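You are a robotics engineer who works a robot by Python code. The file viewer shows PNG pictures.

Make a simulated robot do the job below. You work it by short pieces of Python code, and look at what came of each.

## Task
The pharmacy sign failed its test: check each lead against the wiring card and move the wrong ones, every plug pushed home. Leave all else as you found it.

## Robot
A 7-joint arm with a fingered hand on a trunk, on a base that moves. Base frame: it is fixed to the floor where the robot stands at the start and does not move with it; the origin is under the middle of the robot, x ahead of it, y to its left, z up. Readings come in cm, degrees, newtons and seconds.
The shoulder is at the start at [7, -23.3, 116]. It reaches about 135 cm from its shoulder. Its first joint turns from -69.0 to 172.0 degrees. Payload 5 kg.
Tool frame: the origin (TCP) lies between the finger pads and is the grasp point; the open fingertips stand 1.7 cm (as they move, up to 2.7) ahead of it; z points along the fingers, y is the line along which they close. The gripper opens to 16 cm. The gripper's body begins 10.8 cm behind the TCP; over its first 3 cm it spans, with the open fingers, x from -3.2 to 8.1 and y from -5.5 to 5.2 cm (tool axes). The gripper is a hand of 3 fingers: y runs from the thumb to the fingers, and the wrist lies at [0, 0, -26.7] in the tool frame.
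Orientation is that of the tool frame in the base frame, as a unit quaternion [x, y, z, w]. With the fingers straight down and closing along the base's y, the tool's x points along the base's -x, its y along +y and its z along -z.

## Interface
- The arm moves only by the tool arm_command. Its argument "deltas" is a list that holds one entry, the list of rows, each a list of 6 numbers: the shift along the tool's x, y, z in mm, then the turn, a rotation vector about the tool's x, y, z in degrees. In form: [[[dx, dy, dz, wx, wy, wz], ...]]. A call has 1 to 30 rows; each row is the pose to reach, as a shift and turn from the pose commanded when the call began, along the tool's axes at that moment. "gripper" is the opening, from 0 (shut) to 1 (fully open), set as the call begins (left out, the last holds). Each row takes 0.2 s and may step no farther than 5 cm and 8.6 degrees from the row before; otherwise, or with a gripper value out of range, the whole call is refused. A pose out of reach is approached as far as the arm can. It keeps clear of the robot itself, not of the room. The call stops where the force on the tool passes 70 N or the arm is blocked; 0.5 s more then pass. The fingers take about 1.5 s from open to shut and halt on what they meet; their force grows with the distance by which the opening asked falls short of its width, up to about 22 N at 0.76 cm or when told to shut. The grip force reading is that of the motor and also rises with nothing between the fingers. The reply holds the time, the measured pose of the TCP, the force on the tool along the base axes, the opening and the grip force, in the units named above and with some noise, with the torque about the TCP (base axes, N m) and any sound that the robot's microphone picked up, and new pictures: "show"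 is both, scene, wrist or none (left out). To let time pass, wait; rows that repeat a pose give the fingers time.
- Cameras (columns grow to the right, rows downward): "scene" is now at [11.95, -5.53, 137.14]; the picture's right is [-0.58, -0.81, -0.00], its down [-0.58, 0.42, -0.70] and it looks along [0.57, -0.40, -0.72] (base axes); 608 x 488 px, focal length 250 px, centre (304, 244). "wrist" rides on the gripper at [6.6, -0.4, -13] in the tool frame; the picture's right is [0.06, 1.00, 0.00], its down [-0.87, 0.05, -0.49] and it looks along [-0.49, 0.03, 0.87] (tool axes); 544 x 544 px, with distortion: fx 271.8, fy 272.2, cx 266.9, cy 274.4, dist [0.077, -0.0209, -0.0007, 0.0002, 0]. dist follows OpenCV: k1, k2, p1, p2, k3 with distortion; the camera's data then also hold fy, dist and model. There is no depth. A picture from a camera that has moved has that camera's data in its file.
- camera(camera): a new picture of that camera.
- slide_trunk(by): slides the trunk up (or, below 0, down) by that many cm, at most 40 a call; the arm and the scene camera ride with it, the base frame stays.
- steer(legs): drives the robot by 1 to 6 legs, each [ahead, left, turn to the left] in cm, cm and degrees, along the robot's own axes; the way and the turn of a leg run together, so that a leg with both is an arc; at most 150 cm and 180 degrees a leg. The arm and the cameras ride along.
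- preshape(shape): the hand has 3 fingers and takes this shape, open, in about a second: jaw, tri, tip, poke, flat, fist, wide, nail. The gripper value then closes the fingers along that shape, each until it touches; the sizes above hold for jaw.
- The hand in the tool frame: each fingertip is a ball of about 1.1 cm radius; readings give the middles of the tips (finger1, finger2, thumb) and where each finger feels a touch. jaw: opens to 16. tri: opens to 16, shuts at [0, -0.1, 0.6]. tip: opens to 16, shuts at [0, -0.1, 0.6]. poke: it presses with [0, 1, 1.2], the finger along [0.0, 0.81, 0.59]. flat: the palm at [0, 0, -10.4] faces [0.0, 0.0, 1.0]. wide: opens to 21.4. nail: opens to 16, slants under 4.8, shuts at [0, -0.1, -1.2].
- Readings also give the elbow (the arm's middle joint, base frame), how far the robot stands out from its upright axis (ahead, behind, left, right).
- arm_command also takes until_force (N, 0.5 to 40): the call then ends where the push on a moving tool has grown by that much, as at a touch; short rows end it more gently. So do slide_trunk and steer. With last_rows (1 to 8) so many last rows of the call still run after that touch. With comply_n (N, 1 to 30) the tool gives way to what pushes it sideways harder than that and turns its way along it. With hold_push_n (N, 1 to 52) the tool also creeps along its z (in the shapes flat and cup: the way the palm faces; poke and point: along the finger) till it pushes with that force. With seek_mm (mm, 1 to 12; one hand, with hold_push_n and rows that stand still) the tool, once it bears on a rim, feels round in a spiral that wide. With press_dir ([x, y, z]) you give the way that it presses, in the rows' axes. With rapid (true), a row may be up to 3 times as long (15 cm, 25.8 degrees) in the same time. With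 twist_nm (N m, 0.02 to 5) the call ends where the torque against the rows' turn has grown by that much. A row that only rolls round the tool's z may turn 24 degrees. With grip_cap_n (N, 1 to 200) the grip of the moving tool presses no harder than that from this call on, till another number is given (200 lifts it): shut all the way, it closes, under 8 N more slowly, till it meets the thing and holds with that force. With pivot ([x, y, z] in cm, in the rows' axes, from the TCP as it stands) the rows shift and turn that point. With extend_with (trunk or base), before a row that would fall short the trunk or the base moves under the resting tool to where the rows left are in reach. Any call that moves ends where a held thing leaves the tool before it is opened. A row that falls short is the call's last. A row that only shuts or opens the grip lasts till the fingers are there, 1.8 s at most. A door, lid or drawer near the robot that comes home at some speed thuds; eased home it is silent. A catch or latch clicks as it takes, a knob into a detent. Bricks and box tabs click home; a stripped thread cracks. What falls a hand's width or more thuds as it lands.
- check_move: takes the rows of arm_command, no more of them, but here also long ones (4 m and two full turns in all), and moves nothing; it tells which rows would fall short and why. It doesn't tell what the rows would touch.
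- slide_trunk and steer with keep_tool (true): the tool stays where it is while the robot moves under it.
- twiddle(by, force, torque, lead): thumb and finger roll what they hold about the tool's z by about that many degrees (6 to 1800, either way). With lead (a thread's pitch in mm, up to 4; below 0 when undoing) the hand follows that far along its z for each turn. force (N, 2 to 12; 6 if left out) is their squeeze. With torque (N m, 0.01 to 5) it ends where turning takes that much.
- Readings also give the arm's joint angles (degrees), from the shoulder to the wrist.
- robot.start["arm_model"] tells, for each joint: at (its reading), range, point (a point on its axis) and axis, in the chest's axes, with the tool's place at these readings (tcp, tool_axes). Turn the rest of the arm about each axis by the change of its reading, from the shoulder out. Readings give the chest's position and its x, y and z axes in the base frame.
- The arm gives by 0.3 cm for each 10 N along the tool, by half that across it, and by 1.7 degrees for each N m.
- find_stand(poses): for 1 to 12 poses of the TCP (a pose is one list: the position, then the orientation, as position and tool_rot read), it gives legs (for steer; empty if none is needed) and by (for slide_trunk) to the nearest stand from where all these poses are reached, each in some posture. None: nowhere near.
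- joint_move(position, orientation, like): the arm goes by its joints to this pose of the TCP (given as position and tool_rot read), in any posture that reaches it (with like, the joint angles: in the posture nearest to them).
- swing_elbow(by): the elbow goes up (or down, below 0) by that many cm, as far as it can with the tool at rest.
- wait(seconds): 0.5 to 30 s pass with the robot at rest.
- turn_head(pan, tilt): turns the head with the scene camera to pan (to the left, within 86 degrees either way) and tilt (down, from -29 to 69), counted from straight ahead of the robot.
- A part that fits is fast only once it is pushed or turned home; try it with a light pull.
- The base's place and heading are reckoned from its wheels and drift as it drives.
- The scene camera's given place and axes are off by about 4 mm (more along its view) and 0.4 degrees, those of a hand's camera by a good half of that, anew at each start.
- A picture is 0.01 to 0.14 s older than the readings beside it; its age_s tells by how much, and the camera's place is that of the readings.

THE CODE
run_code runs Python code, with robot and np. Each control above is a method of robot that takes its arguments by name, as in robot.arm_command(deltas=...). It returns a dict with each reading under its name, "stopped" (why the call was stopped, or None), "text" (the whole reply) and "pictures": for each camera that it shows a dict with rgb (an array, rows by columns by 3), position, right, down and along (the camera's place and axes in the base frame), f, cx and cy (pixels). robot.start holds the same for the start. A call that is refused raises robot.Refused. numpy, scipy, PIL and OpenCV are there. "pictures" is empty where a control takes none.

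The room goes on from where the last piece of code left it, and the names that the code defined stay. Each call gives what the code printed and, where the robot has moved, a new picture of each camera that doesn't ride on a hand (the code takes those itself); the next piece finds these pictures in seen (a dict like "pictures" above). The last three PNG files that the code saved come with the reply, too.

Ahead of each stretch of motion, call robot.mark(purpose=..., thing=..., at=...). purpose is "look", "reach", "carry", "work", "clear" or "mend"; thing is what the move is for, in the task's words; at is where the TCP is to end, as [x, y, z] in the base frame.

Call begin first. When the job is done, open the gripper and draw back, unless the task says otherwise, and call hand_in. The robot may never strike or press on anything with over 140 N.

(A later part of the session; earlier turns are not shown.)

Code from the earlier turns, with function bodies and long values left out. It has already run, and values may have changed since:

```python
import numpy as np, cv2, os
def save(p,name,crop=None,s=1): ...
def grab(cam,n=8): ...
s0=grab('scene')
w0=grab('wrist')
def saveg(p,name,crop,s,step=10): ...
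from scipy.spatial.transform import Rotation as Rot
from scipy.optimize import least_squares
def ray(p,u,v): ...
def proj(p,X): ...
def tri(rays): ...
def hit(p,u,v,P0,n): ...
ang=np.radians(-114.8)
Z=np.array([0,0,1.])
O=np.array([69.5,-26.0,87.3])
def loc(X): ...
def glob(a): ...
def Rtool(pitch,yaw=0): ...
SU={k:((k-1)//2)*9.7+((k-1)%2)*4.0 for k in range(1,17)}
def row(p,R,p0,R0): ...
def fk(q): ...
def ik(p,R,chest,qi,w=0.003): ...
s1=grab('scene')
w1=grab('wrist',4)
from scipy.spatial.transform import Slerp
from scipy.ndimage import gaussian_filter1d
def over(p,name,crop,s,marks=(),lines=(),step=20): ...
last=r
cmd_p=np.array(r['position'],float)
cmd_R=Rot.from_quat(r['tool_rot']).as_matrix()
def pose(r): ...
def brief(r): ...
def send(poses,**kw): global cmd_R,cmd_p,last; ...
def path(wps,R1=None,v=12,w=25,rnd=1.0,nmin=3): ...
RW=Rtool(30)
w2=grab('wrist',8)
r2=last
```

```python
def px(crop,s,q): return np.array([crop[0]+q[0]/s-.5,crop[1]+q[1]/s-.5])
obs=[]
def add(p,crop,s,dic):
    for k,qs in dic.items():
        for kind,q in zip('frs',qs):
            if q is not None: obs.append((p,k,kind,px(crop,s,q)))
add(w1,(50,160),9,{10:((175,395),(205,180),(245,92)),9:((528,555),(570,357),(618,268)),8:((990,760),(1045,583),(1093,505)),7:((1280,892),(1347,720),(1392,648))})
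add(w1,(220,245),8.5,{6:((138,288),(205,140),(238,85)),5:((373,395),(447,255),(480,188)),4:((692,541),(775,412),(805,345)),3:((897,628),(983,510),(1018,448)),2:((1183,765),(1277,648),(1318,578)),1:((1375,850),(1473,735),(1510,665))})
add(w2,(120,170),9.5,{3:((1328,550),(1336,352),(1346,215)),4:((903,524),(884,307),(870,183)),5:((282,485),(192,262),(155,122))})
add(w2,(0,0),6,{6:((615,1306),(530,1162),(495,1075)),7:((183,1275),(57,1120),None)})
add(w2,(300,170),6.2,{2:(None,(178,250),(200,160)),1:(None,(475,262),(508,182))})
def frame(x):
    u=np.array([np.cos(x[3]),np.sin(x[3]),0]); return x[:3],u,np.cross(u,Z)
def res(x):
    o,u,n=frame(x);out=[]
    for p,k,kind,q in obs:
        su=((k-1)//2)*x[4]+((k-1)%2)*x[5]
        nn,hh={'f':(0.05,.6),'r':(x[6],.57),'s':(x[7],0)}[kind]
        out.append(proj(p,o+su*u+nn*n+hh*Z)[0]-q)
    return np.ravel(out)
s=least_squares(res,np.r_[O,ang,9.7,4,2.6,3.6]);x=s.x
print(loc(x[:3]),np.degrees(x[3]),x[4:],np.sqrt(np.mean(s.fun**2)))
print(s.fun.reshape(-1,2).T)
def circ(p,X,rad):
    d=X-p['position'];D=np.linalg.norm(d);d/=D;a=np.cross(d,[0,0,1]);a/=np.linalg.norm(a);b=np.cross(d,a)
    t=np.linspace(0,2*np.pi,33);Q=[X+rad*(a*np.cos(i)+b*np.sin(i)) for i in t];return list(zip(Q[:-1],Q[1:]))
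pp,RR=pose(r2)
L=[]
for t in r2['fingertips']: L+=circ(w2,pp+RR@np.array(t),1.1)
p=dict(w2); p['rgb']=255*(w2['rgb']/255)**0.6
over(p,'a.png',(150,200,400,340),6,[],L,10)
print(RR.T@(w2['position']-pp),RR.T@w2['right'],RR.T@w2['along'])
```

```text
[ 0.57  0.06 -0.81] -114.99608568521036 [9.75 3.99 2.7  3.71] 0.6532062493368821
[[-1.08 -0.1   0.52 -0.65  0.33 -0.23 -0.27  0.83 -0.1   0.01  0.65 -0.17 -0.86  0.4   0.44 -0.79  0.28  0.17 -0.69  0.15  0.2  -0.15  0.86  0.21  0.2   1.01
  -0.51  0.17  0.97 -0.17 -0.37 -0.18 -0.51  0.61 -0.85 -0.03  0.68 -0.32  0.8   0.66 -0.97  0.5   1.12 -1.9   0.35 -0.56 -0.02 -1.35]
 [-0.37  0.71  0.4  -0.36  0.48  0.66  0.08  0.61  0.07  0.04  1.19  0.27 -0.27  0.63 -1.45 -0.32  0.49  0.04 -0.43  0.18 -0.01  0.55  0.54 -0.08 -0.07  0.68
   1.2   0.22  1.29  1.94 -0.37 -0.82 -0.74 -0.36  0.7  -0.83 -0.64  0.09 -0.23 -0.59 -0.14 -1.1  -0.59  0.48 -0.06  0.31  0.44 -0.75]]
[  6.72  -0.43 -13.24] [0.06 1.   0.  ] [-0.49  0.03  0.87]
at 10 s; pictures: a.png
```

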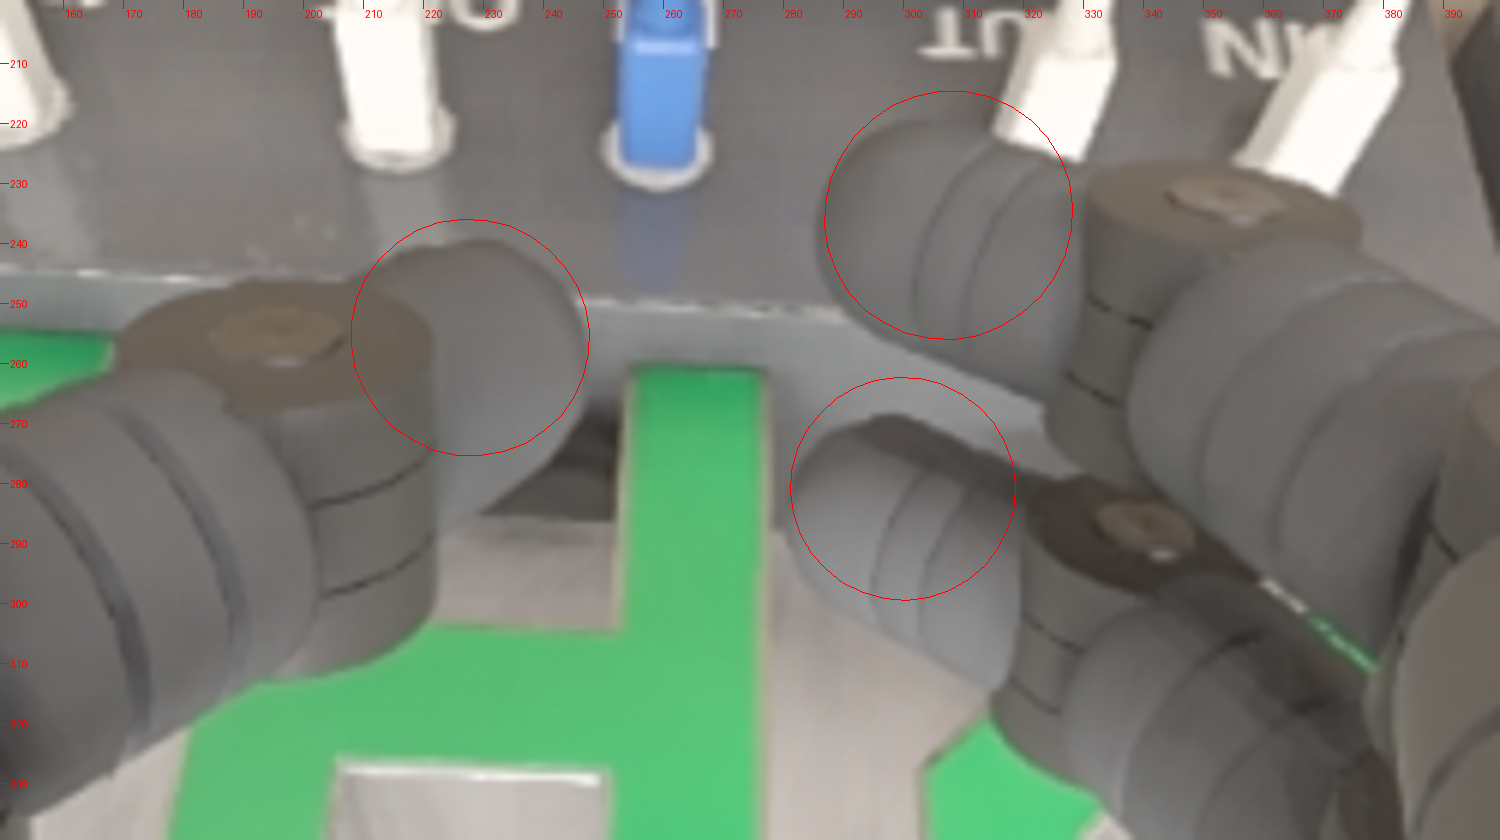

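```python
O=x[:3].copy(); ang=x[3]; _,U,N=frame(x); SU={k:((k-1)//2)*9.75+((k-1)%2)*4.0 for k in range(1,17)}
p0,R0=pose(robot.start)
CT=R0.T@(w0['position']-p0); CR=R0.T@np.stack([w0['right'],w0['down'],w0['along']],1)
print(CT,CR)
wt=dict(w2); wt['position']=CT; wt['right'],wt['down'],wt['along']=CR.T
for nm,q,xx in [('f1 dip',(353.5,232),2.7),('f1 pip',(431,272),2.9),('f2 dip',(340.5,286.5),-.25),('th dip',(195.5,254),1.35),('th pip',(101,287),1.55)]:
    print(nm,hit(wt,*q,[xx,0,0],np.array([1.,0,0])))
for nm,q,xx in [('open f1 dip',(464,244),2.7),('f1 pip',(500,287),2.9),('th dip',(73,249),1.35),('th pip',(53,297),1.55)]:
    print(nm,hit(wt,*q,[xx,0,0],np.array([1.,0,0])))
L=[]
for t in r2['fingertips']: L+=circ(wt,np.array(t),1.1)
p=dict(wt); p['rgb']=255*(w2['rgb']/255)**0.6
over(p,'a.png',(150,200,400,340),6,[],L,10)
# letters / box from w1,w2
for nm,a,b in [('H foot',px((220,245),8.5,(553,668)),(254.5,260.5)),('H foot2',px((220,245),8.5,(660,712)),(277,261)),]:
    X,e=tri([ray(w1,*a),ray(w2,*b)]);print(nm,loc(X),e)
X,e=tri([ray(w1,714/2,848/2),ray(w2,722/2.6-.5,1014/2.6-.5)]);print('H top',loc(X),e)
print('panel bottom',[loc(hit(w2,*q,O,N)) for q in [(200,187),(100,178),(330,195.3)]])
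print('panel top',[loc(hit(w2,*q,O,N)) for q in [(170,245),(270,251)]])
for q in [(553,0),(520,75),(485,148)]: 
    o,d=ray(s0,*q); print('corner',[loc(hit(s0,*q,O-n_*N,N)) for n_ in (7,9)])
print('16',loc(hit(s1,*px((440,130),12,(462,545)),O,N)),'end',loc(hit(s1,*px((440,130),12,(590,452)),O,N)))
print('table right',[loc(hit(s1,*px((440,130),12,q),O-3.6*Z,Z)) for q in [(490,635),(800,880),(1055,1085)]])
print('card', loc(tri([ray(s0,191.5,11),ray(s1,261,7.5)])[0]), loc(tri([ray(s0,226,157.5),ray(s1,272.5,138)])[0]))
saveg(s0,'b.png',(340,20,460,180),8,10)
sc=grab('scene',4); saveg(sc,'c.png',(280,20,420,200),7,10)
```

```text
[  6.59  -0.45 -12.98] [[ 0.06 -0.87 -0.49]
 [ 1.    0.05  0.03]
 [ 0.   -0.49  0.87]]
f1 dip [ 2.7   3.44 -2.05]
f1 pip [ 2.9   4.66 -5.75]
f2 dip [-0.25  3.58 -1.64]
th dip [ 1.35 -3.22 -2.23]
th pip [ 1.55 -5.43 -5.45]
open f1 dip [ 2.7   7.53 -2.8 ]
f1 pip [ 2.9   6.13 -6.43]
th dip [ 1.35 -8.08 -2.47]
th pip [ 1.55 -6.43 -6.1 ]
H foot [11.41 -6.3  -1.58] [np.float64(1.9273937642147583), np.float64(1.927393764214758)]
H foot2 [ 8.89 -6.39 -1.78] [np.float64(2.0334909777440666), np.float64(2.0334909777440533)]
H top [ 7.9  -1.58 14.  ] [np.float64(0.13467300652529143), np.float64(0.13467300652530187)]
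panel bottom [array([15.78, -0.  , -4.06]), array([25.23, -0.  , -4.18]), array([ 2.76, -0.  , -4.08])]
panel top [array([17.26, -0.  ,  3.17]), array([ 8.67, -0.  ,  3.18])]
corner [array([75.17, -7.  , 48.44]), array([77.24, -9.  , 48.37])]
corner [array([76.78, -7.  , 33.96]), array([78.9 , -9.  , 33.47])]
corner [array([77.94, -7.  , 13.65]), array([80.09, -9.  , 12.55])]
16 [70.63 -0.    1.25] end [73.43 -0.    4.12]
table right [array([75.6 , -1.69, -3.6 ]), array([75.7 , 12.04, -3.6 ]), array([75.66, 21.65, -3.6 ])]
card [-4.17 -7.62 47.51] [-4.3  -7.55 17.94]
at 10 s; pictures: a.png, b.png, c.png
```

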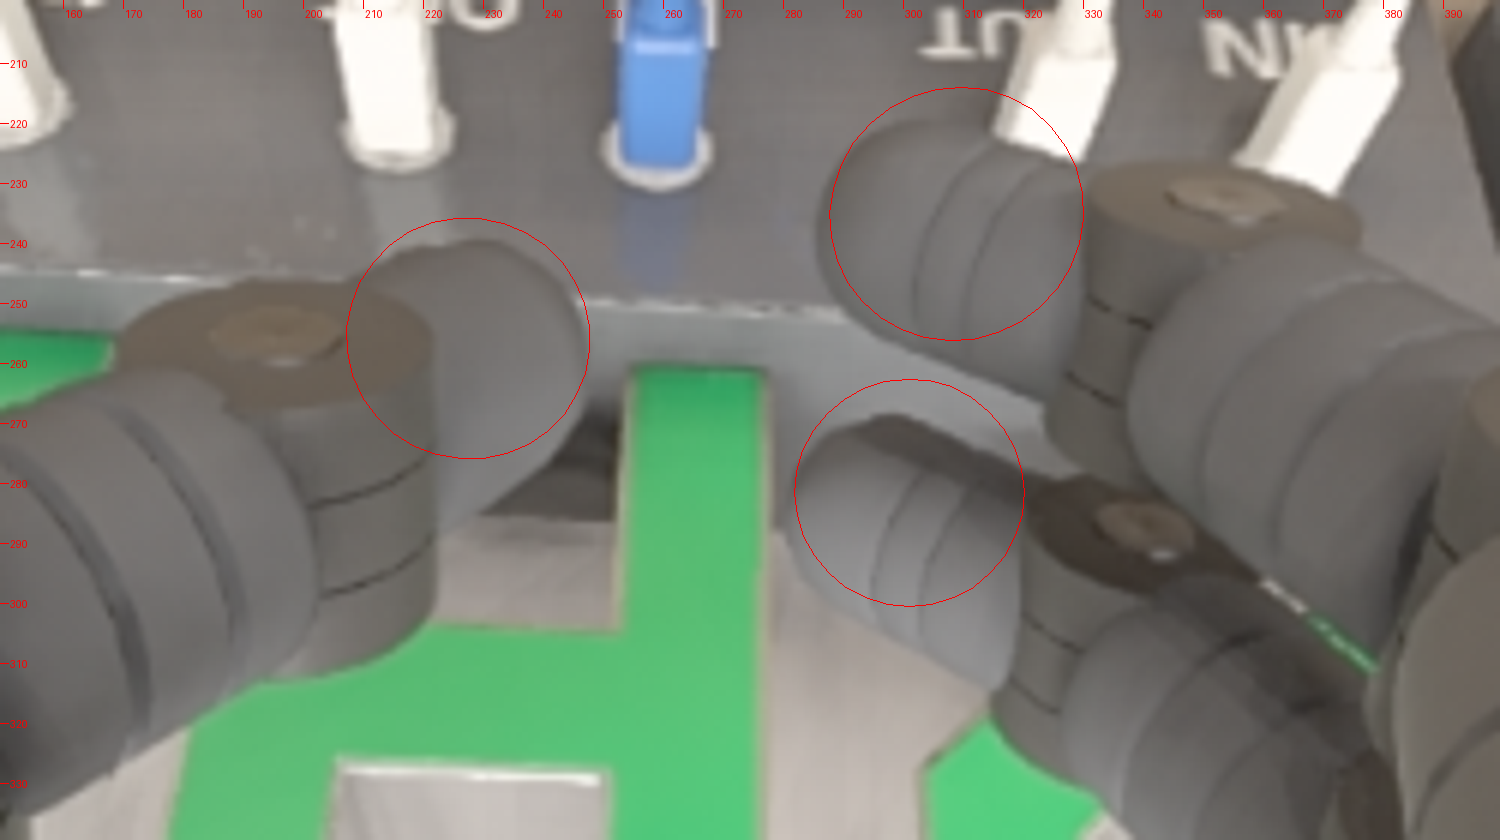

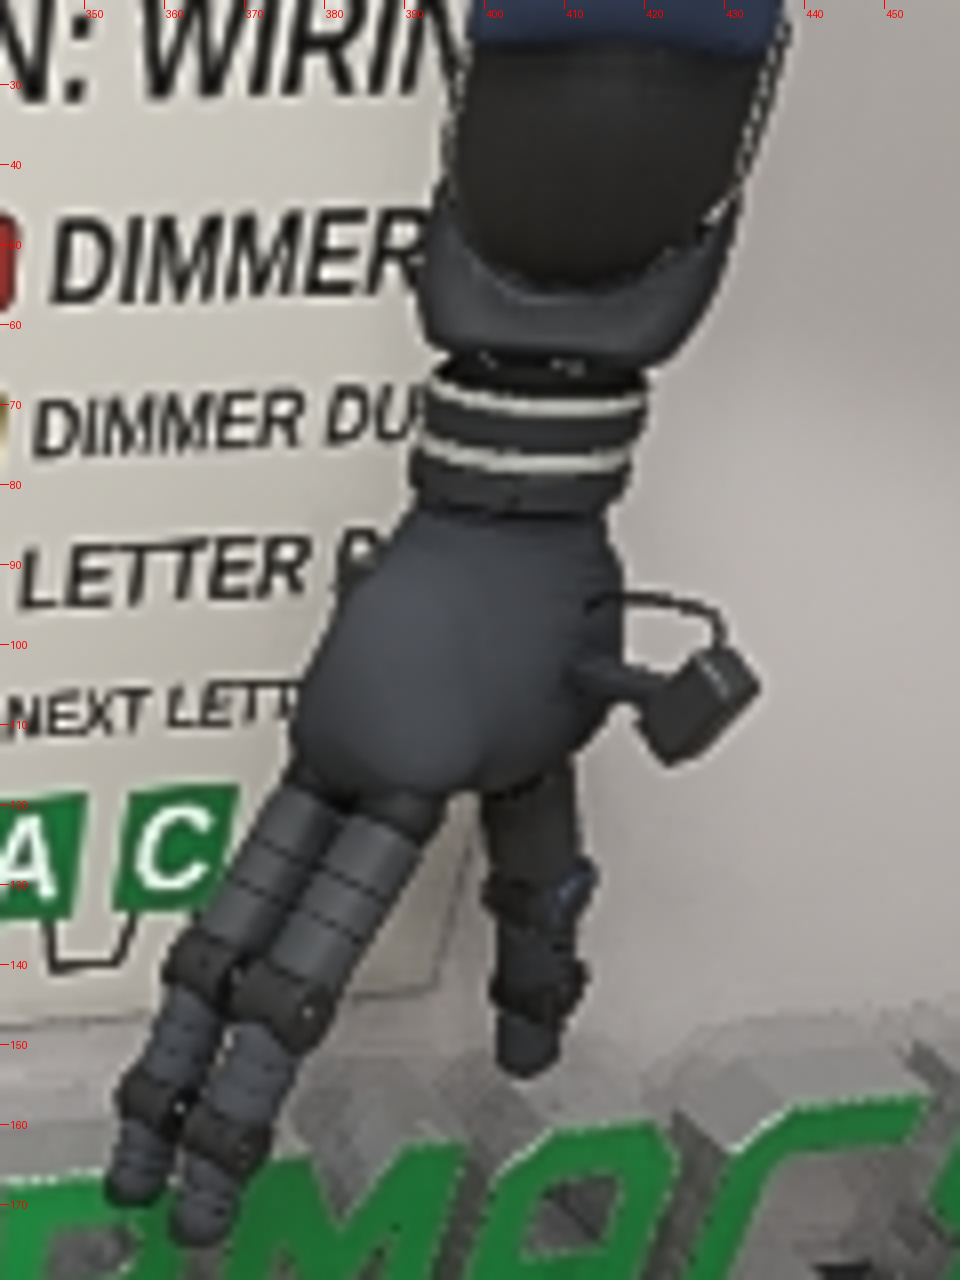

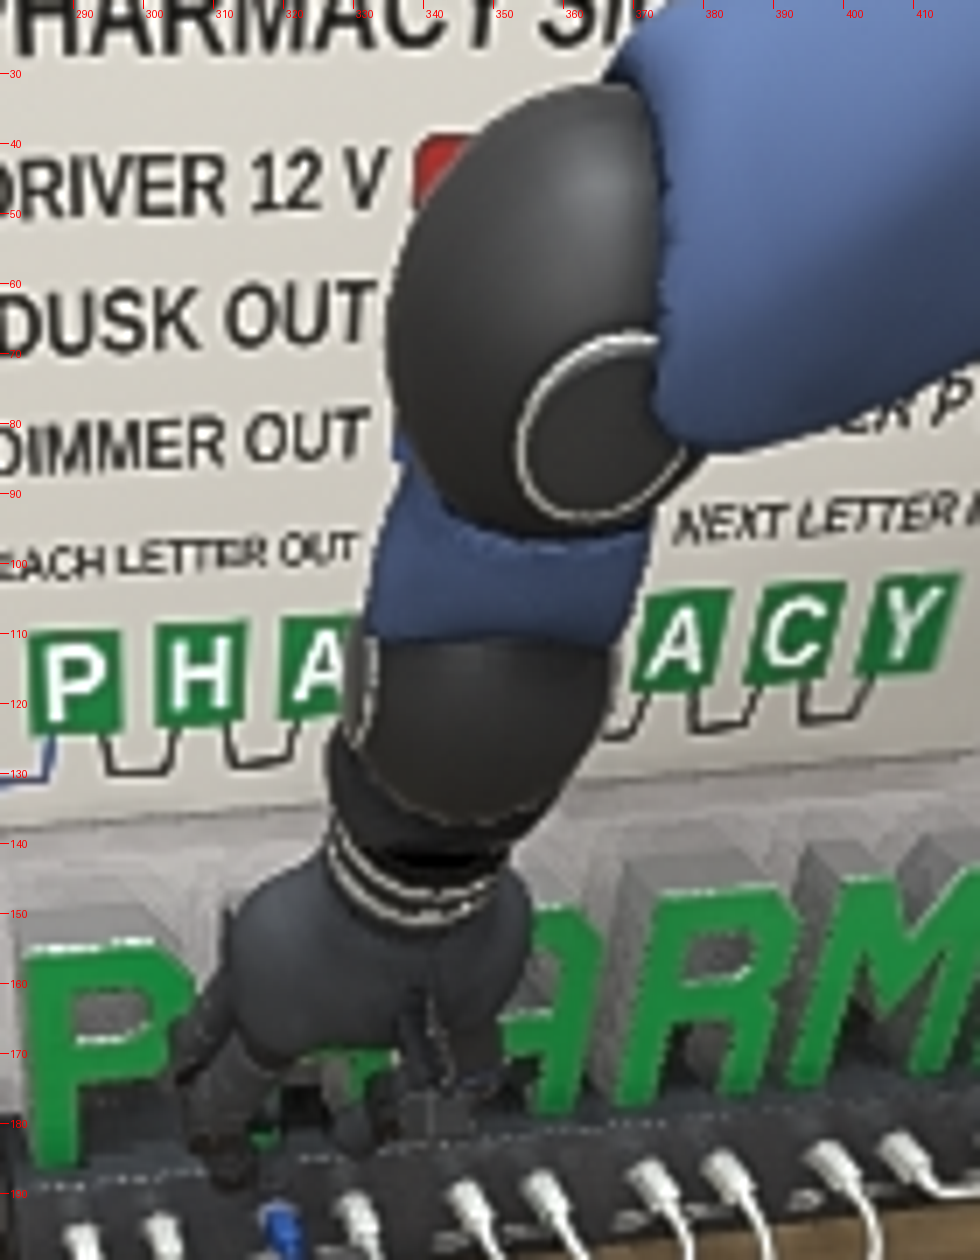

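```python
PSI=np.degrees(np.arcsin(1.47/3.3))
def Rgrip(pitch,yaw=0,psi=PSI):
    B=Rtool(pitch); xp,yp,zp=B.T; c,s_=np.cos(np.radians(psi)),np.sin(np.radians(psi))
    return Rot.from_rotvec([0,0,np.radians(yaw)]).as_matrix()@np.stack([xp*c-yp*s_,yp*c+xp*s_,zp],1)
PIN=np.array([-0.735,-0.06,0.58])   # middle between thumb and finger2, tool frame
def tcp_for(a,R): return glob(a)-R@PIN
RG=Rgrip(45)
for t in ([0,-1.54,.56],[-1.47,1.42,.6],[1.47,1.1,.6]): print(loc(tcp_for([0,1.6,0],RG)+RG@np.array(t)))
print('cam',loc(tcp_for([0,1.6,0],RG)+RG@CT))
for dz in (0,10,15,20,25):
    seq=[(SU[3],6,5,RG),(SU[3],1.6,0,RG),(0,20,1,RG),(SU[7],6,5,RG),(SU[15],1.6,0,RG),(SU[12],18,5,RG),(SU[9],5,0,RG),(0,7,5,RG),(-2,20,-3,Rgrip(0))]
    rows=[row(tcp_for(a[:3],a[3])-dz*Z,a[3],cmd_p,cmd_R) for a in seq]
    print(dz,robot.check_move(deltas=[rows])['text'].split('\n')[0])
    chest=np.array(last['chest position'])+dz*Z;q=np.array(last['joint angles'])
    if dz in (15,25):
      for a in seq:
        q,e=ik(tcp_for(a[:3],a[3]),a[3],chest,q);print('   ',a[:3],np.round(q),round(e,2),loc(fk(q)[2][3]+chest))
```

```text
[1.65 1.61 0.02]
[-1.65  1.59 -0.02]
[-0.06  3.35 -1.78]
cam [ 3.61 15.7   5.08]
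0 would fall short: row 3, 4 (row 3: joint 4 at its end (1 is at the shoulder); short by 13.6 cm and 0.0 degrees; another posture of the arm reaches the last pose; with extend_with the robot looks for a place from which the rows are in reach)
10 would fall short: row 3, 4 (row 3: joint 2, 4 at its end (1 is at the shoulder); short by 8.8 cm and 0.0 degrees; another posture of the arm reaches the last pose; with extend_with the robot looks for a place from which the rows are in reach)
15 would fall short: row 3, 4 (row 3: joint 1, 2, 4 at its end (1 is at the shoulder); short by 6.2 cm and 0.0 degrees; another posture of the arm reaches the last pose; with extend_with the robot looks for a place from which the rows are in reach)
    (9.75, 6, 5) [-46. 121.   9. 137. -36. -56.  51.] 0.0 [42.05 25.69 62.77]
    (9.75, 1.6, 0) [-54. 122.  11. 129. -26. -55.  43.] 0.0 [40.65 23.47 59.72]
    (0, 20, 1) [-64. 145.  18. 142. -49. -62.  88.] 5.38 [18.96 14.99 62.16]
    (29.25, 6, 5) [-29. 130. -41. 132.  20. -41.  16.] 0.01 [41.62 31.79 73.47]
    (68.25, 1.6, 0) [-31. 117. -66.  91.  43.  -9.  17.] 0.0 [50.34 34.19 63.43]
    (52.75, 18, 5) [-26. 126. -78. 123.  57. -22.  -2.] 0.0 [46.24 35.   71.63]
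    (39.0, 5, 0) [-35. 126. -48. 122.  33. -34.  10.] 0.0 [43.1  29.95 69.07]
    (0, 7, 5) [-56. 145.  18. 137. -49. -54.  85.] 0.02 [20.13 17.51 67.89]
    (-2, 20, -3) [-57. 138.  23. 130. -42.  -5.  69.] 0.0 [26.35 18.24 65.55]
20 would fall short: row 3, 4 (row 3: joint 1, 2 at its end (1 is at the shoulder); short by 9.1 cm and 0.0 degrees; another posture of the arm reaches the last pose; with extend_with the robot looks for a place from which the rows are in reach)
25 would fall short: row 3, 4, 8 (row 3: joint 1, 2 at its end (1 is at the shoulder); short by 18.8 cm and 0.0 degrees; another posture of the arm reaches the last pose; with extend_with the robot looks for a place from which the rows are in reach)
    (9.75, 6, 5) [-61. 129.   5. 131. -13. -62.  43.] 0.01 [34.11 19.28 69.16]
    (9.75, 1.6, 0) [-64. 137.   0. 123.  -4. -55.  44.] 1.61 [27.4  16.48 69.58]
    (0, 20, 1) [-64. 145.   3. 141. -10. -65.  57.] 7.21 [19.87 15.04 71.75]
    (29.25, 6, 5) [-52. 130. -32. 126.  35. -47.  14.] 0.0 [36.78 22.43 73.75]
    (68.25, 1.6, 0) [-58. 114. -48.  84.  49. -16.  22.] 0.0 [48.96 28.8  63.36]
    (52.75, 18, 5) [-52. 120. -62. 117.  67. -30.  -2.] 0.0 [45.6  27.23 69.08]
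    (39.0, 5, 0) [-60. 127. -36. 115.  44. -40.  13.] 0.0 [38.69 21.73 68.48]
    (0, 7, 5) [-64. 145.  12. 131. -30. -59.  70.] 1.88 [19.32 15.   71.97]
    (-2, 20, -3) [-64. 145.  14. 125. -27.  -9.  67.] 1.28 [19.17 14.99 72.04]
at 10 s; pictures: scene
```

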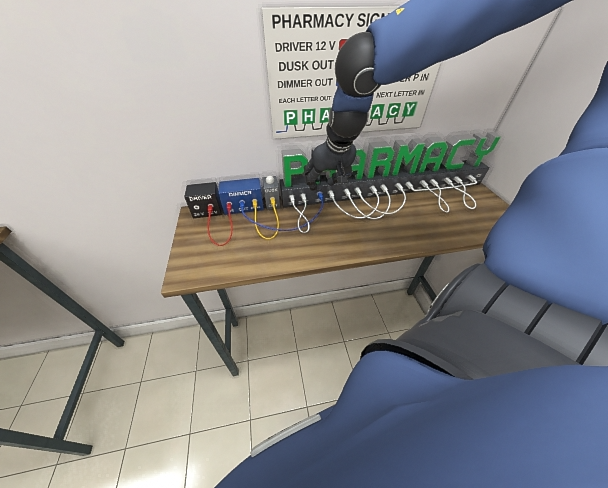

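```python
for dz in (0,5,10,14):
    seq=[(SU[3],6,5,RG),(SU[3],1.6,0,RG),(SU[3],5.5,0,RG),(8,14,1,Rgrip(30)),(3,19,0,Rgrip(18)),(-2,19,-1.8,Rgrip(15)),(-2,19,5,Rgrip(15)),(15,10,6,Rgrip(35)),(SU[7],6,5,RG),(SU[7],1.6,0,RG),(SU[5],6,3.5,RG),(SU[3],4.5,0,RG),(SU[9],6,5,RG),(SU[15],1.6,0,RG),(SU[13],18,5,RG),(SU[11],18,5,RG),(SU[9],5,0,RG),(SU[5],6,5,RG),(0,6,5,RG),(0,1.6,0,RG),(5,6,3.5,RG),(-2,19,-3,Rgrip(0)),(0,2,0,Rgrip(0))]
    rows=[row(tcp_for(a[:3],a[3])-dz*Z,a[3],cmd_p,cmd_R) for a in seq]
    try: print(dz,robot.check_move(deltas=[rows])['text'].split('\n')[0])
    except Exception as e: print(e)
```

```text
0 would fall short: row 4, 5 (row 4: joint 2, 4 at its end (1 is at the shoulder); short by 3.3 cm and 5.0 degrees; another posture of the arm reaches the last pose; with extend_with the robot looks for a place from which the rows are in reach)
5 would fall short: row 4, 5 (row 4: joint 4 at its end (1 is at the shoulder); short by 1.1 cm and 2.0 degrees; another posture of the arm reaches the last pose; with extend_with the robot looks for a place from which the rows are in reach)
10 every row is in reach
14 every row is in reach
at 10 s; pictures: scene
```

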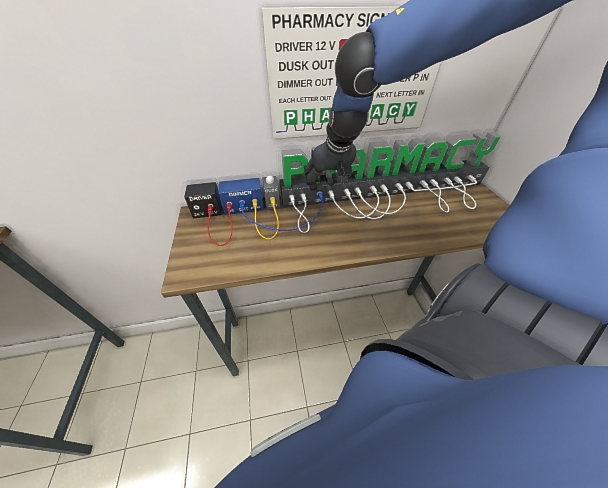

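```python
def pin_of(p,R): return loc(p+R@PIN)
def path(wps,R1=None,v=12,w=25,rnd=1.0,nmin=3,rspan=(0,1),ease=0.65):
    """wps: pinch point in the sign frame; rounded corners, eased speed"""
    R1=cmd_R if R1 is None else R1
    Pp=np.array([cmd_p+cmd_R@PIN]+[glob(a) for a in wps]); seg=np.linalg.norm(np.diff(Pp,axis=0),axis=1); s=np.r_[0,np.cumsum(seg)]; L=max(s[-1],1e-6)
    m=400; ss=np.linspace(0,L,m); Q=np.stack([np.interp(ss,s,Pp[:,i]) for i in range(3)],1)
    if len(wps)>1 and rnd>0:
        sg=min(rnd/(L/m),m/4); E=np.r_[2*Q[0]-Q[:0:-1],Q,2*Q[-1]-Q[-2::-1]]; Q=gaussian_filter1d(E,sg,axis=0)[m-1:2*m-1]
    a=np.degrees(Rot.from_matrix(cmd_R.T@R1).magnitude())/(rspan[1]-rspan[0])
    n=int(min(30,max(nmin,np.ceil(max(L/v,a/w)/0.2))))
    t=np.arange(1,n+1)/n; e=np.clip((1-ease)*t+ease*(3*t*t-2*t**3),0,1)
    sl=Slerp([0,1],Rot.from_matrix([cmd_R,R1])); out=[]
    for x_ in e:
        R=sl(np.clip((x_-rspan[0])/(rspan[1]-rspan[0]),0,1)).as_matrix()
        out.append((np.array([np.interp(x_*(m-1),np.arange(m),Q[:,i]) for i in range(3)])-R@PIN,R))
    return out
def brief(r):
    p,R=pose(r); f=np.array(r['contact_force'])
    print('t',r['time'],'pin',pin_of(p,R),'cmd',pin_of(cmd_p,cmd_R),'dR',np.degrees(Rot.from_matrix(R@cmd_R.T).as_rotvec()),'F',np.array([f@U,f@N,f[2]]),'open',r['opening'],'grip',r['grip_force'],'elbow',np.round(loc(r['elbow'])),'stop',r['stopped'])
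    std=('time','position','tool_rot','contact_force','moment','opening','grip_force','shape','elbow','trunk travel','robot x','stands out','chest','head pan','stops so','joints allow')
    for l in r['text'].split('\n'):
        if not l.startswith(std): print('    ',l)
def campose(p):
    Rc=np.stack([p['right'],p['down'],p['along']],1); R=Rc@np.linalg.inv(CR); u_,_,v_=np.linalg.svd(R); R=u_@v_
    return p['position']-R@CT,R
def box(c,Rb=None,L=2.7,w=.6):
    V=[glob(np.array(c)+(np.array([a*w,n,b*w]) if Rb is None else Rb@np.array([a*w,n,b*w]))) for n in (0.03,L) for a,b in ((-1,-1),(1,-1),(1,1),(-1,1))]
    return [(V[i],V[j]) for i,j in ((0,1),(1,2),(2,3),(3,0),(4,5),(5,6),(6,7),(7,4),(0,4),(1,5),(2,6),(3,7))]
robot.mark(purpose='reach',thing='blue lead plug in H IN',at=list(map(float,tcp_for([SU[3],1.6,0],RG))))
r=robot.slide_trunk(by=12,keep_tool=True); last=r; brief(r)
r=send(path([[SU[3]-1.0,5.4,3.8]],RG,v=8,w=22),gripper=0.1)
w3=grab('wrist',6); r3=r
print(pin_of(*campose(w3)))
over(w3,'a.png',(0,0,544,544),2.6,[],sum([box([SU[k],0,0]) for k in range(1,8)],[]))
```

```text
t 12.5 pin [9.22 6.02 8.79] cmd [9.21 5.99 8.67] dR [ 0.2   0.03 -0.03] F [ 0.23 -0.22 -0.3 ] open 2.1 grip 0.1 elbow [42. 30. 67.] stop None
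     fingertips: [[1.52, 2.06, 0.58], [-1.53, 2.08, 0.61], [-0.01, -2.19, 0.54]]
     joint angles: [-31.5, 124.5, 11.6, 135.5, -49.7, -25.8, 84.2]
t 14.7 pin [8.94 5.61 4.11] cmd [8.75 5.4  3.8 ] dR [ 0.08  0.05 -0.2 ] F [-0.06  0.58 -0.5 ] open 1.49 grip 0.0 elbow [40. 25. 62.] stop None
     fingertips: [[1.53, 1.92, 0.68], [-1.52, 1.91, 0.75], [0.1, -1.89, 0.52]]
     joint angles: [-44.4, 124.9, 11.1, 138.1, -42.3, -53.9, 58.2]
[8.93 5.68 4.02]
at 15 s; pictures: scene, a.png
```

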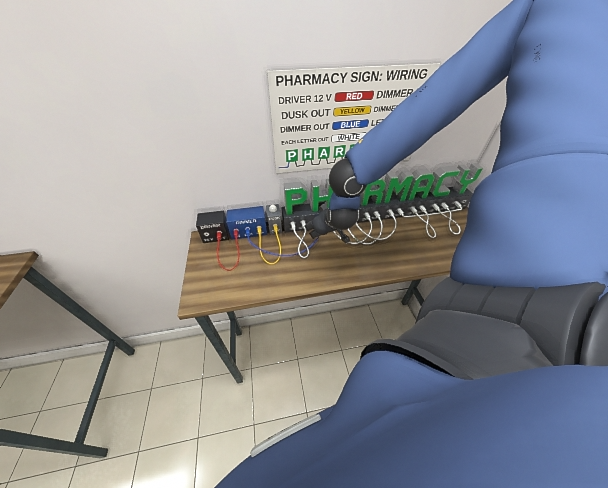

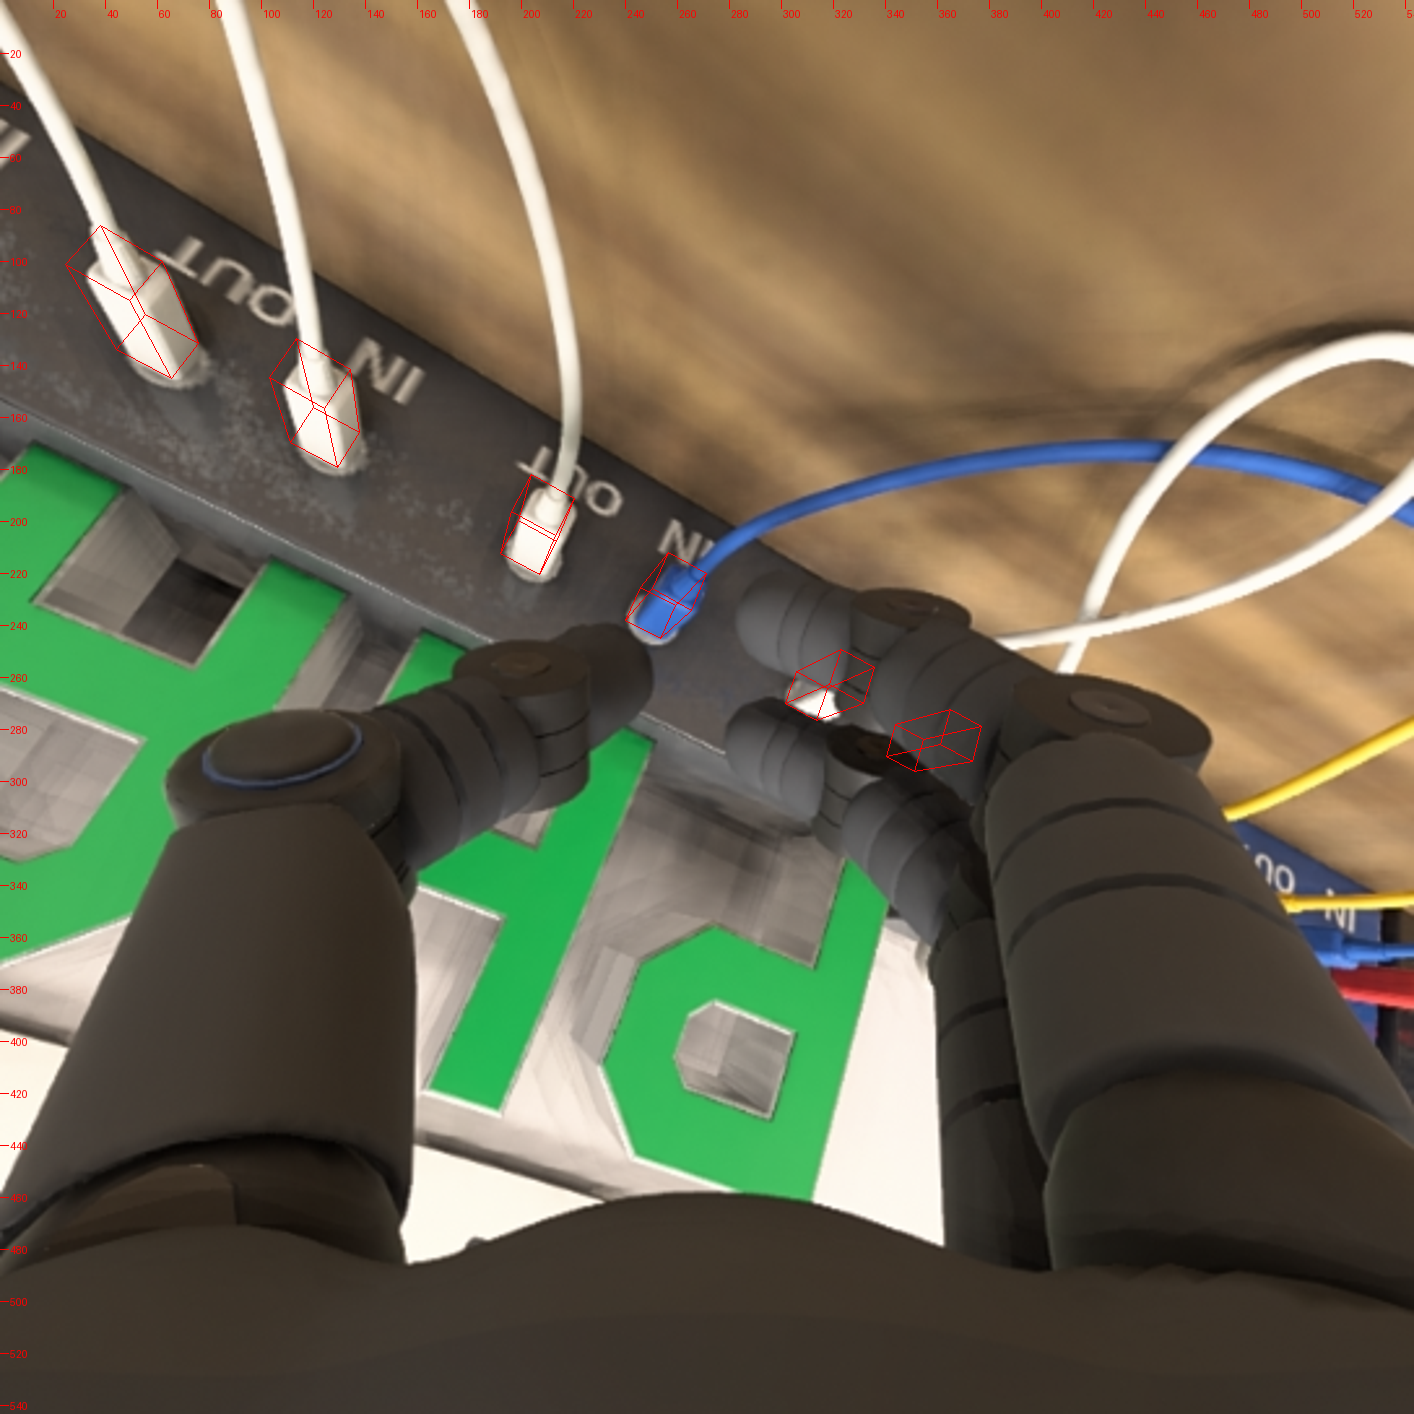

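```python
import time
G=dict(L=2.7,w=.6,rr=.1,L2=3.7,ring=.8,hole=.3,rel0=.4,rel1=.3,ringn=.05)
def rbox(w,n0,n1,rr):
    V=[]
    for a in (-1,1):
        for b in (-1,1):
            for nn,sg in ((n0+rr,-1),(n1-rr,1)):
                for d in ((1,0,0),(0,1,0),(0,0,1),(.707,.707,0),(.707,0,.707),(0,.707,.707),(.577,.577,.577)):
                    V.append([a*(w-rr+rr*d[0]),nn+sg*rr*d[1],b*(w-rr+rr*d[2])])
    return np.array(V)
TT=np.linspace(0,2*np.pi,28,endpoint=False)
def disc(r,n): return np.stack([r*np.cos(TT),n+0*TT,r*np.sin(TT)],1)
def globs(A): return O+A@np.stack([U,N,Z])
def shapes(kind,g):
    out=[]
    if kind in('plug','empty'): out.append(np.r_[disc(g['ring'],0),disc(g['ring'],g['ringn'])])
    if kind=='empty': out.append(disc(g['hole'],g['ringn']))
    if kind in('plug','free'):
        w,L,e=g['w'],g['L'],.3*g['rr']
        out.append(rbox(w,.05,L,g['rr']))
        out.append(np.array([[a*(w-e),n,w-e] for a in(-1,1) for n in(.05+e,L-e)]))
        out.append(np.array([[a*(w-e),L-e,b*(w-e)] for a in(-1,1) for b in(-1,1)]))
        out.append(np.r_[disc(g['rel0'],L),disc(g['rel1'],g['L2'])])
    return out
SS=8
def render(cam,polys,bb,blur):
    x0,y0,x1,y1=bb; lab=np.zeros(((y1-y0)*SS,(x1-x0)*SS),np.uint8)
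    for i,Pl in enumerate(polys):
        q=(proj(cam,globs(Pl))-[x0,y0]+.5)*SS-.5
        h=cv2.convexHull(q.astype(np.float32))[:,0]; cv2.fillConvexPoly(lab,np.round(h*16).astype(np.int32),i+1,8,4)
    return np.stack([cv2.GaussianBlur(cv2.resize((lab==i).astype(np.float32),(x1-x0,y1-y0),interpolation=cv2.INTER_AREA),(0,0),blur) for i in range(len(polys)+1)],-1)
def shifted(cam,d,rv=None):
    c=dict(cam); c['position']=cam['position']+np.array(d)@np.stack([U,N,Z])
    if rv is not None:
        M=Rot.from_rotvec(np.radians(rv)@np.stack([U,N,Z])).as_matrix()
        for k in('right','down','along'): c[k]=M@cam[k]
    return c
FM=np.zeros((544,544),np.uint8)
cv2.fillPoly(FM,[np.array([(0,440),(60,290),(75,268),(150,262),(175,243),(215,236),(245,236),(262,256),(256,280),(230,312),(165,345),(165,544),(0,544)]),np.array([(272,236),(282,216),(305,214),(335,224),(372,225),(380,243),(410,255),(450,260),(470,285),(544,410),(544,544),(350,544),(350,365),(272,300)])],1)
def patch(cam,c,kind,g=None,marg=5,mask=True):
    g=g or G
    q=proj(cam,globs(np.concatenate(shapes(kind,g))+c)); x0,y0=np.floor(q.min(0)-marg-2).astype(int); x1,y1=np.ceil(q.max(0)+marg+2).astype(int)
    if x0<0 or y0<0 or x1>544 or y1>544: return None
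    bb=(x0,y0,x1,y1); lab=render(cam,[s_+c for s_ in shapes(kind,g)],bb,.5)
    inside=(lab[...,0]<.5).astype(np.uint8)
    W_=cv2.dilate(inside,cv2.getStructuringElement(cv2.MORPH_ELLIPSE,(2*marg+1,2*marg+1))).astype(float)
    txt=render(cam,[np.array([[c[0]+a,0,b] for a in(-2.2,2.2) for b in(-1.9,-9)])],bb,.5)[...,1]
    W_*=1-((txt>.3)&(cv2.erode(inside,np.ones((3,3)))==0))
    if mask: W_*=1-FM[y0:y1,x0:x1]
    return bb,W_
def pres(img,cam,polys,bb,W_,blur):
    x0,y0,x1,y1=bb; A=render(cam,polys,bb,np.hypot(blur,.6)); m=W_>0; A=A[m]; b=img[y0:y1,x0:x1][m]
    wt_=np.ones(len(b))
    for it in range(3):
        co=np.linalg.solve((A*wt_[:,None]).T@A+1e-2*np.eye(A.shape[1]),(A*wt_[:,None]).T@b); e=b-A@co; wt_=1/(1+(e/25)**2)
    return np.sign(e)*np.sqrt(np.log1p((e/25)**2))
def gn(f,x,h,it=8):
    x=np.array(x,float); h=np.broadcast_to(h,x.shape)
    for i in range(it):
        e=f(x); J=np.stack([(f(x+h[j]*np.eye(len(x))[j])-f(x-h[j]*np.eye(len(x))[j]))/(2*h[j]) for j in range(len(x))],1)
        d=-np.linalg.lstsq(J,e,rcond=None)[0]
        best=min((1,2,.4),key=lambda a:np.sum(f(x+a*d)**2))
        if np.sum(f(x+best*d)**2)>=np.sum(e**2): break
        x=x+best*d
        if np.all(np.abs(best*d)<.1*h): break
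    return x
def chan(cam,blur): 
    I=cam['rgb'][...,2].astype(np.float32); return cv2.GaussianBlur(I,(0,0),blur) if blur>.3 else I
def locate(cam,items,d0=(0,0,0),blurs=(2,.7)):
    """shift of the camera (sign frame) that makes the model fit; items {socket:kind}"""
    d=np.array(d0,float)
    for blur in blurs:
        c0=shifted(cam,d); img=chan(cam,blur); Ps=[]
        for k,kind in items.items():
            c=np.array([SU[k],0,0]); pt=patch(c0,c,kind,marg=7 if blur>1 else 4)
            if pt is not None and pt[1].sum()>150: Ps.append(([s_+c for s_ in shapes(kind,G)],)+pt)
        f=lambda d:np.concatenate([pres(img,shifted(cam,d),pl,bb,W_,blur) for pl,bb,W_ in Ps]+[3*d])
        d=gn(f,d,.03)
    return d,np.sqrt(np.mean(f(d)**2)),len(Ps)
def outline(k,kind,cam,g=None,c=None,Rb=None):
    L_=[]; c=np.array([SU[k],0,0]) if c is None else c
    for s_ in shapes(kind,g or G):
        X=globs((s_ if Rb is None else s_@Rb.T)+c); h=cv2.convexHull(proj(cam,X).astype(np.float32),returnPoints=False)[:,0]
        L_+=[(X[h[i]],X[h[(i+1)%len(h)]]) for i in range(len(h))]
    return L_
t0=time.time()
for cam,ks in ((w1,range(1,11)),(w2,range(3,8)),(w3,range(3,7))):
    print(locate(cam,{k:'plug' for k in ks}),time.time()-t0)
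d,_,_=locate(w3,{k:'plug' for k in range(3,7)}); c=shifted(w3,d)
over(c,'a.png',(20,80,290,260),5.5,[],sum([outline(k,'plug',c) for k in range(3,7)],[]),10)
saveg(w3,'b.png',(20,80,290,260),5.5,10)
```

```text
(array([-0.02,  0.11,  0.07]), np.float64(0.5437926986540295), 4) 0.7691175937652588
(array([ 0.03,  0.04, -0.12]), np.float64(0.5476248756649598), 4) 1.6799726486206055
(array([0.22, 0.13, 0.01]), np.float64(0.678245815633288), 4) 2.442763328552246
at 15 s; pictures: a.png, b.png
```

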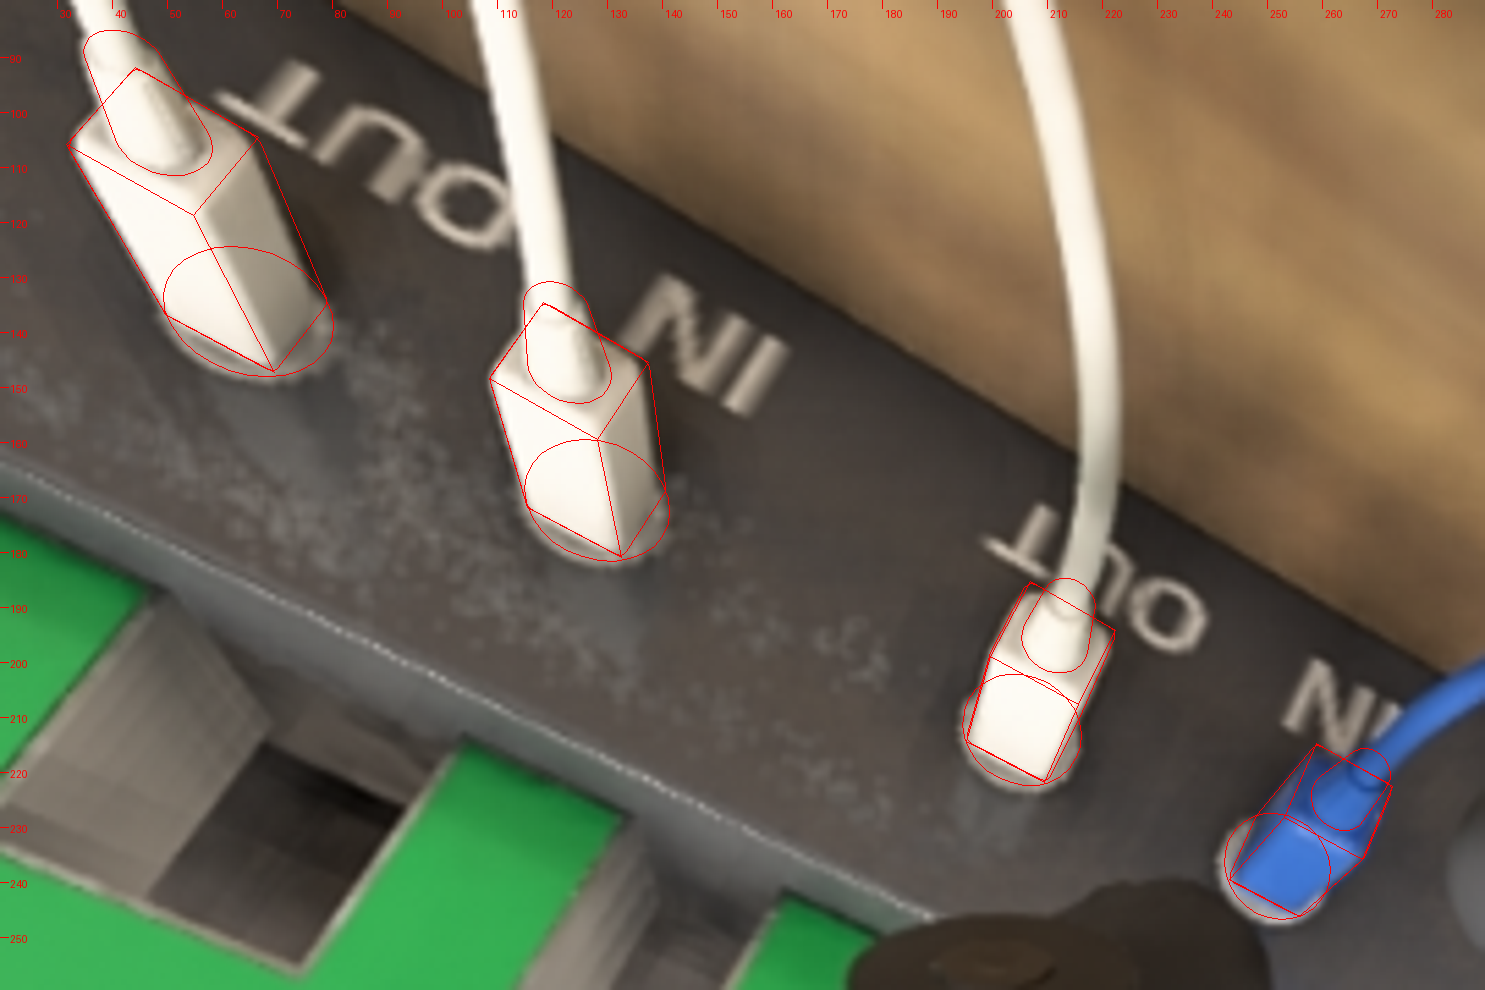

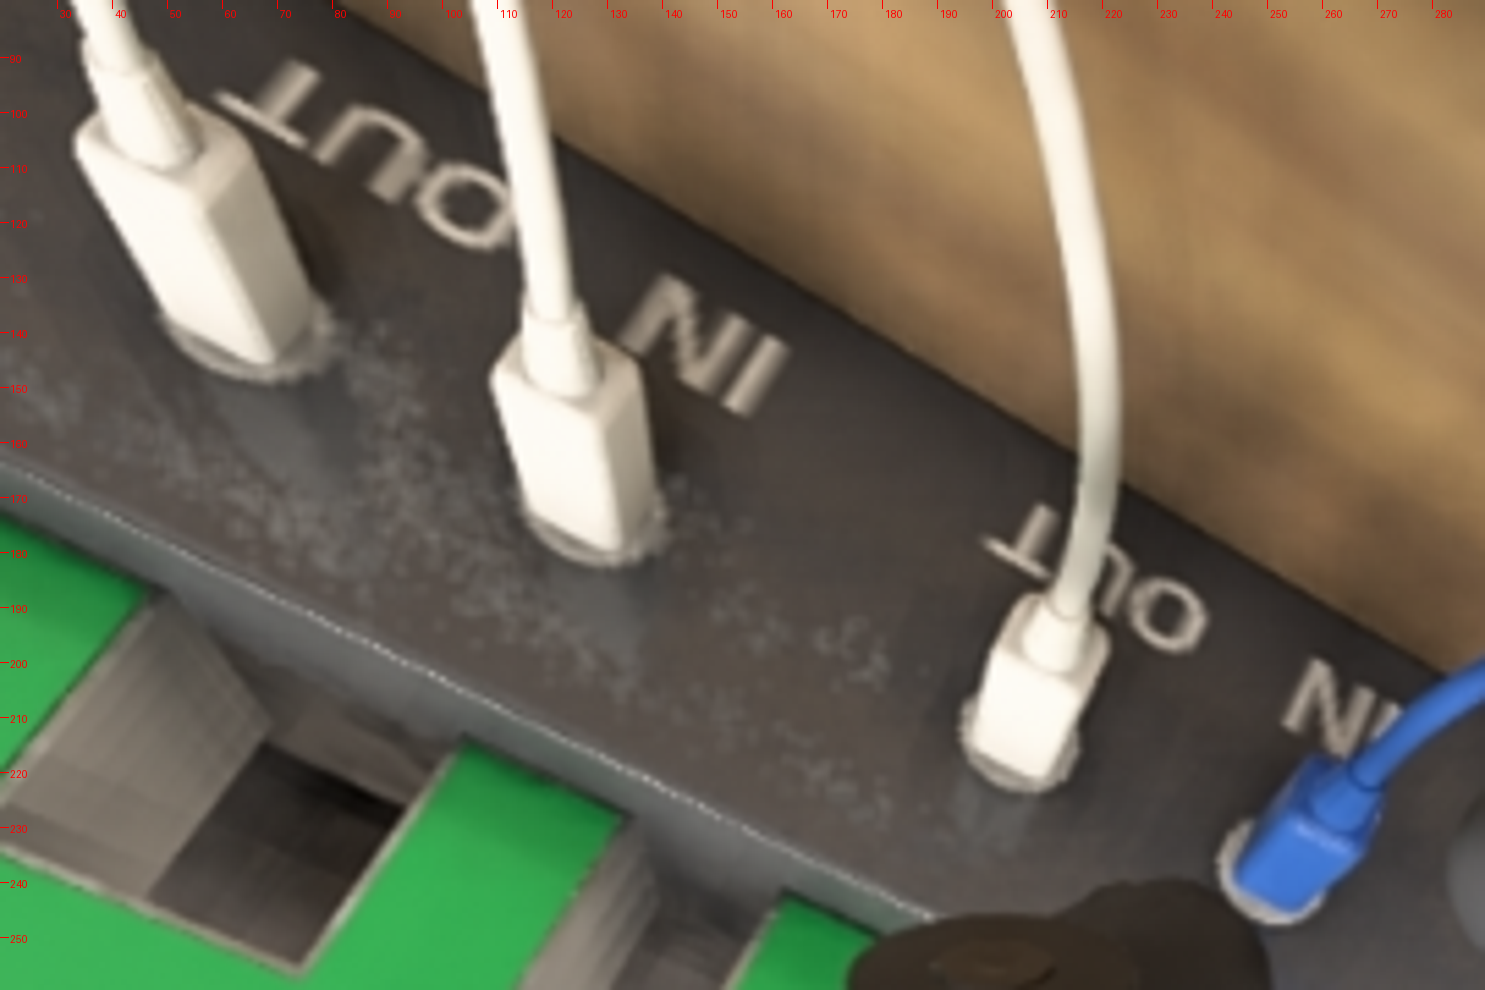

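```python
views=[(w1,[7,8,9,10]),(w2,[3,4,5,6,7]),(w3,[3,4,5,6])]
ds=[locate(c,{k:'plug' for k in ks})[0] for c,ks in views]
keys=['L','w','rr','L2','ring','rel0','rel1','ringn']
Ps=[]
for i,(cam,ks) in enumerate(views):
    for k in ks:
        c=np.array([SU[k],0,0]); pt=patch(shifted(cam,ds[i]),c,'plug',marg=4)
        if pt is not None: Ps.append((i,c,)+pt)
imgs=[chan(c,.6) for c,_ in views]
def f(x):
    g=dict(G); g.update(zip(keys,x[9:]))
    return np.concatenate([pres(imgs[i],shifted(views[i][0],x[3*i:3*i+3]),[s_+c for s_ in shapes('plug',g)],bb,W_,.6) for i,c,bb,W_ in Ps])
xx=gn(f,np.r_[np.ravel(ds),[G[k] for k in keys]],.02,12)
print(xx[:9].reshape(3,3),dict(zip(keys,np.round(xx[9:],3))),np.sqrt(np.mean(f(xx)**2)))
G.update(zip(keys,xx[9:]))
rs=[robot.camera(camera='wrist') for i in range(2)]; print(rs[0].keys())
L=[]
for t in ([1.5,1.9,.65],[-1.5,1.9,.65],[0,-1.9,.55]): L+=circ(wt,np.array(t),1.1)
p=dict(wt); p['rgb']=255*(w3['rgb']/255)**0.6
over(p,'a.png',(170,200,370,330),7.5,[],L,10)
c=shifted(w3,xx[6:9]); over(c,'b.png',(20,80,290,260),5.5,[],sum([outline(k,'plug',c) for k in range(3,7)],[]),10)
```

```text
[[ 0.02  0.03 -0.13]
 [ 0.02  0.   -0.2 ]
 [ 0.21  0.15 -0.07]] {'L': np.float64(2.851), 'w': np.float64(0.596), 'rr': np.float64(0.281), 'L2': np.float64(4.499), 'ring': np.float64(0.804), 'rel0': np.float64(0.359), 'rel1': np.float64(0.146), 'ringn': np.float64(-0.09)} 0.4969877803744039
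dict_keys(['stopped', 'text', 'taken', 'pictures'])
at 15 s; pictures: a.png, b.png
```

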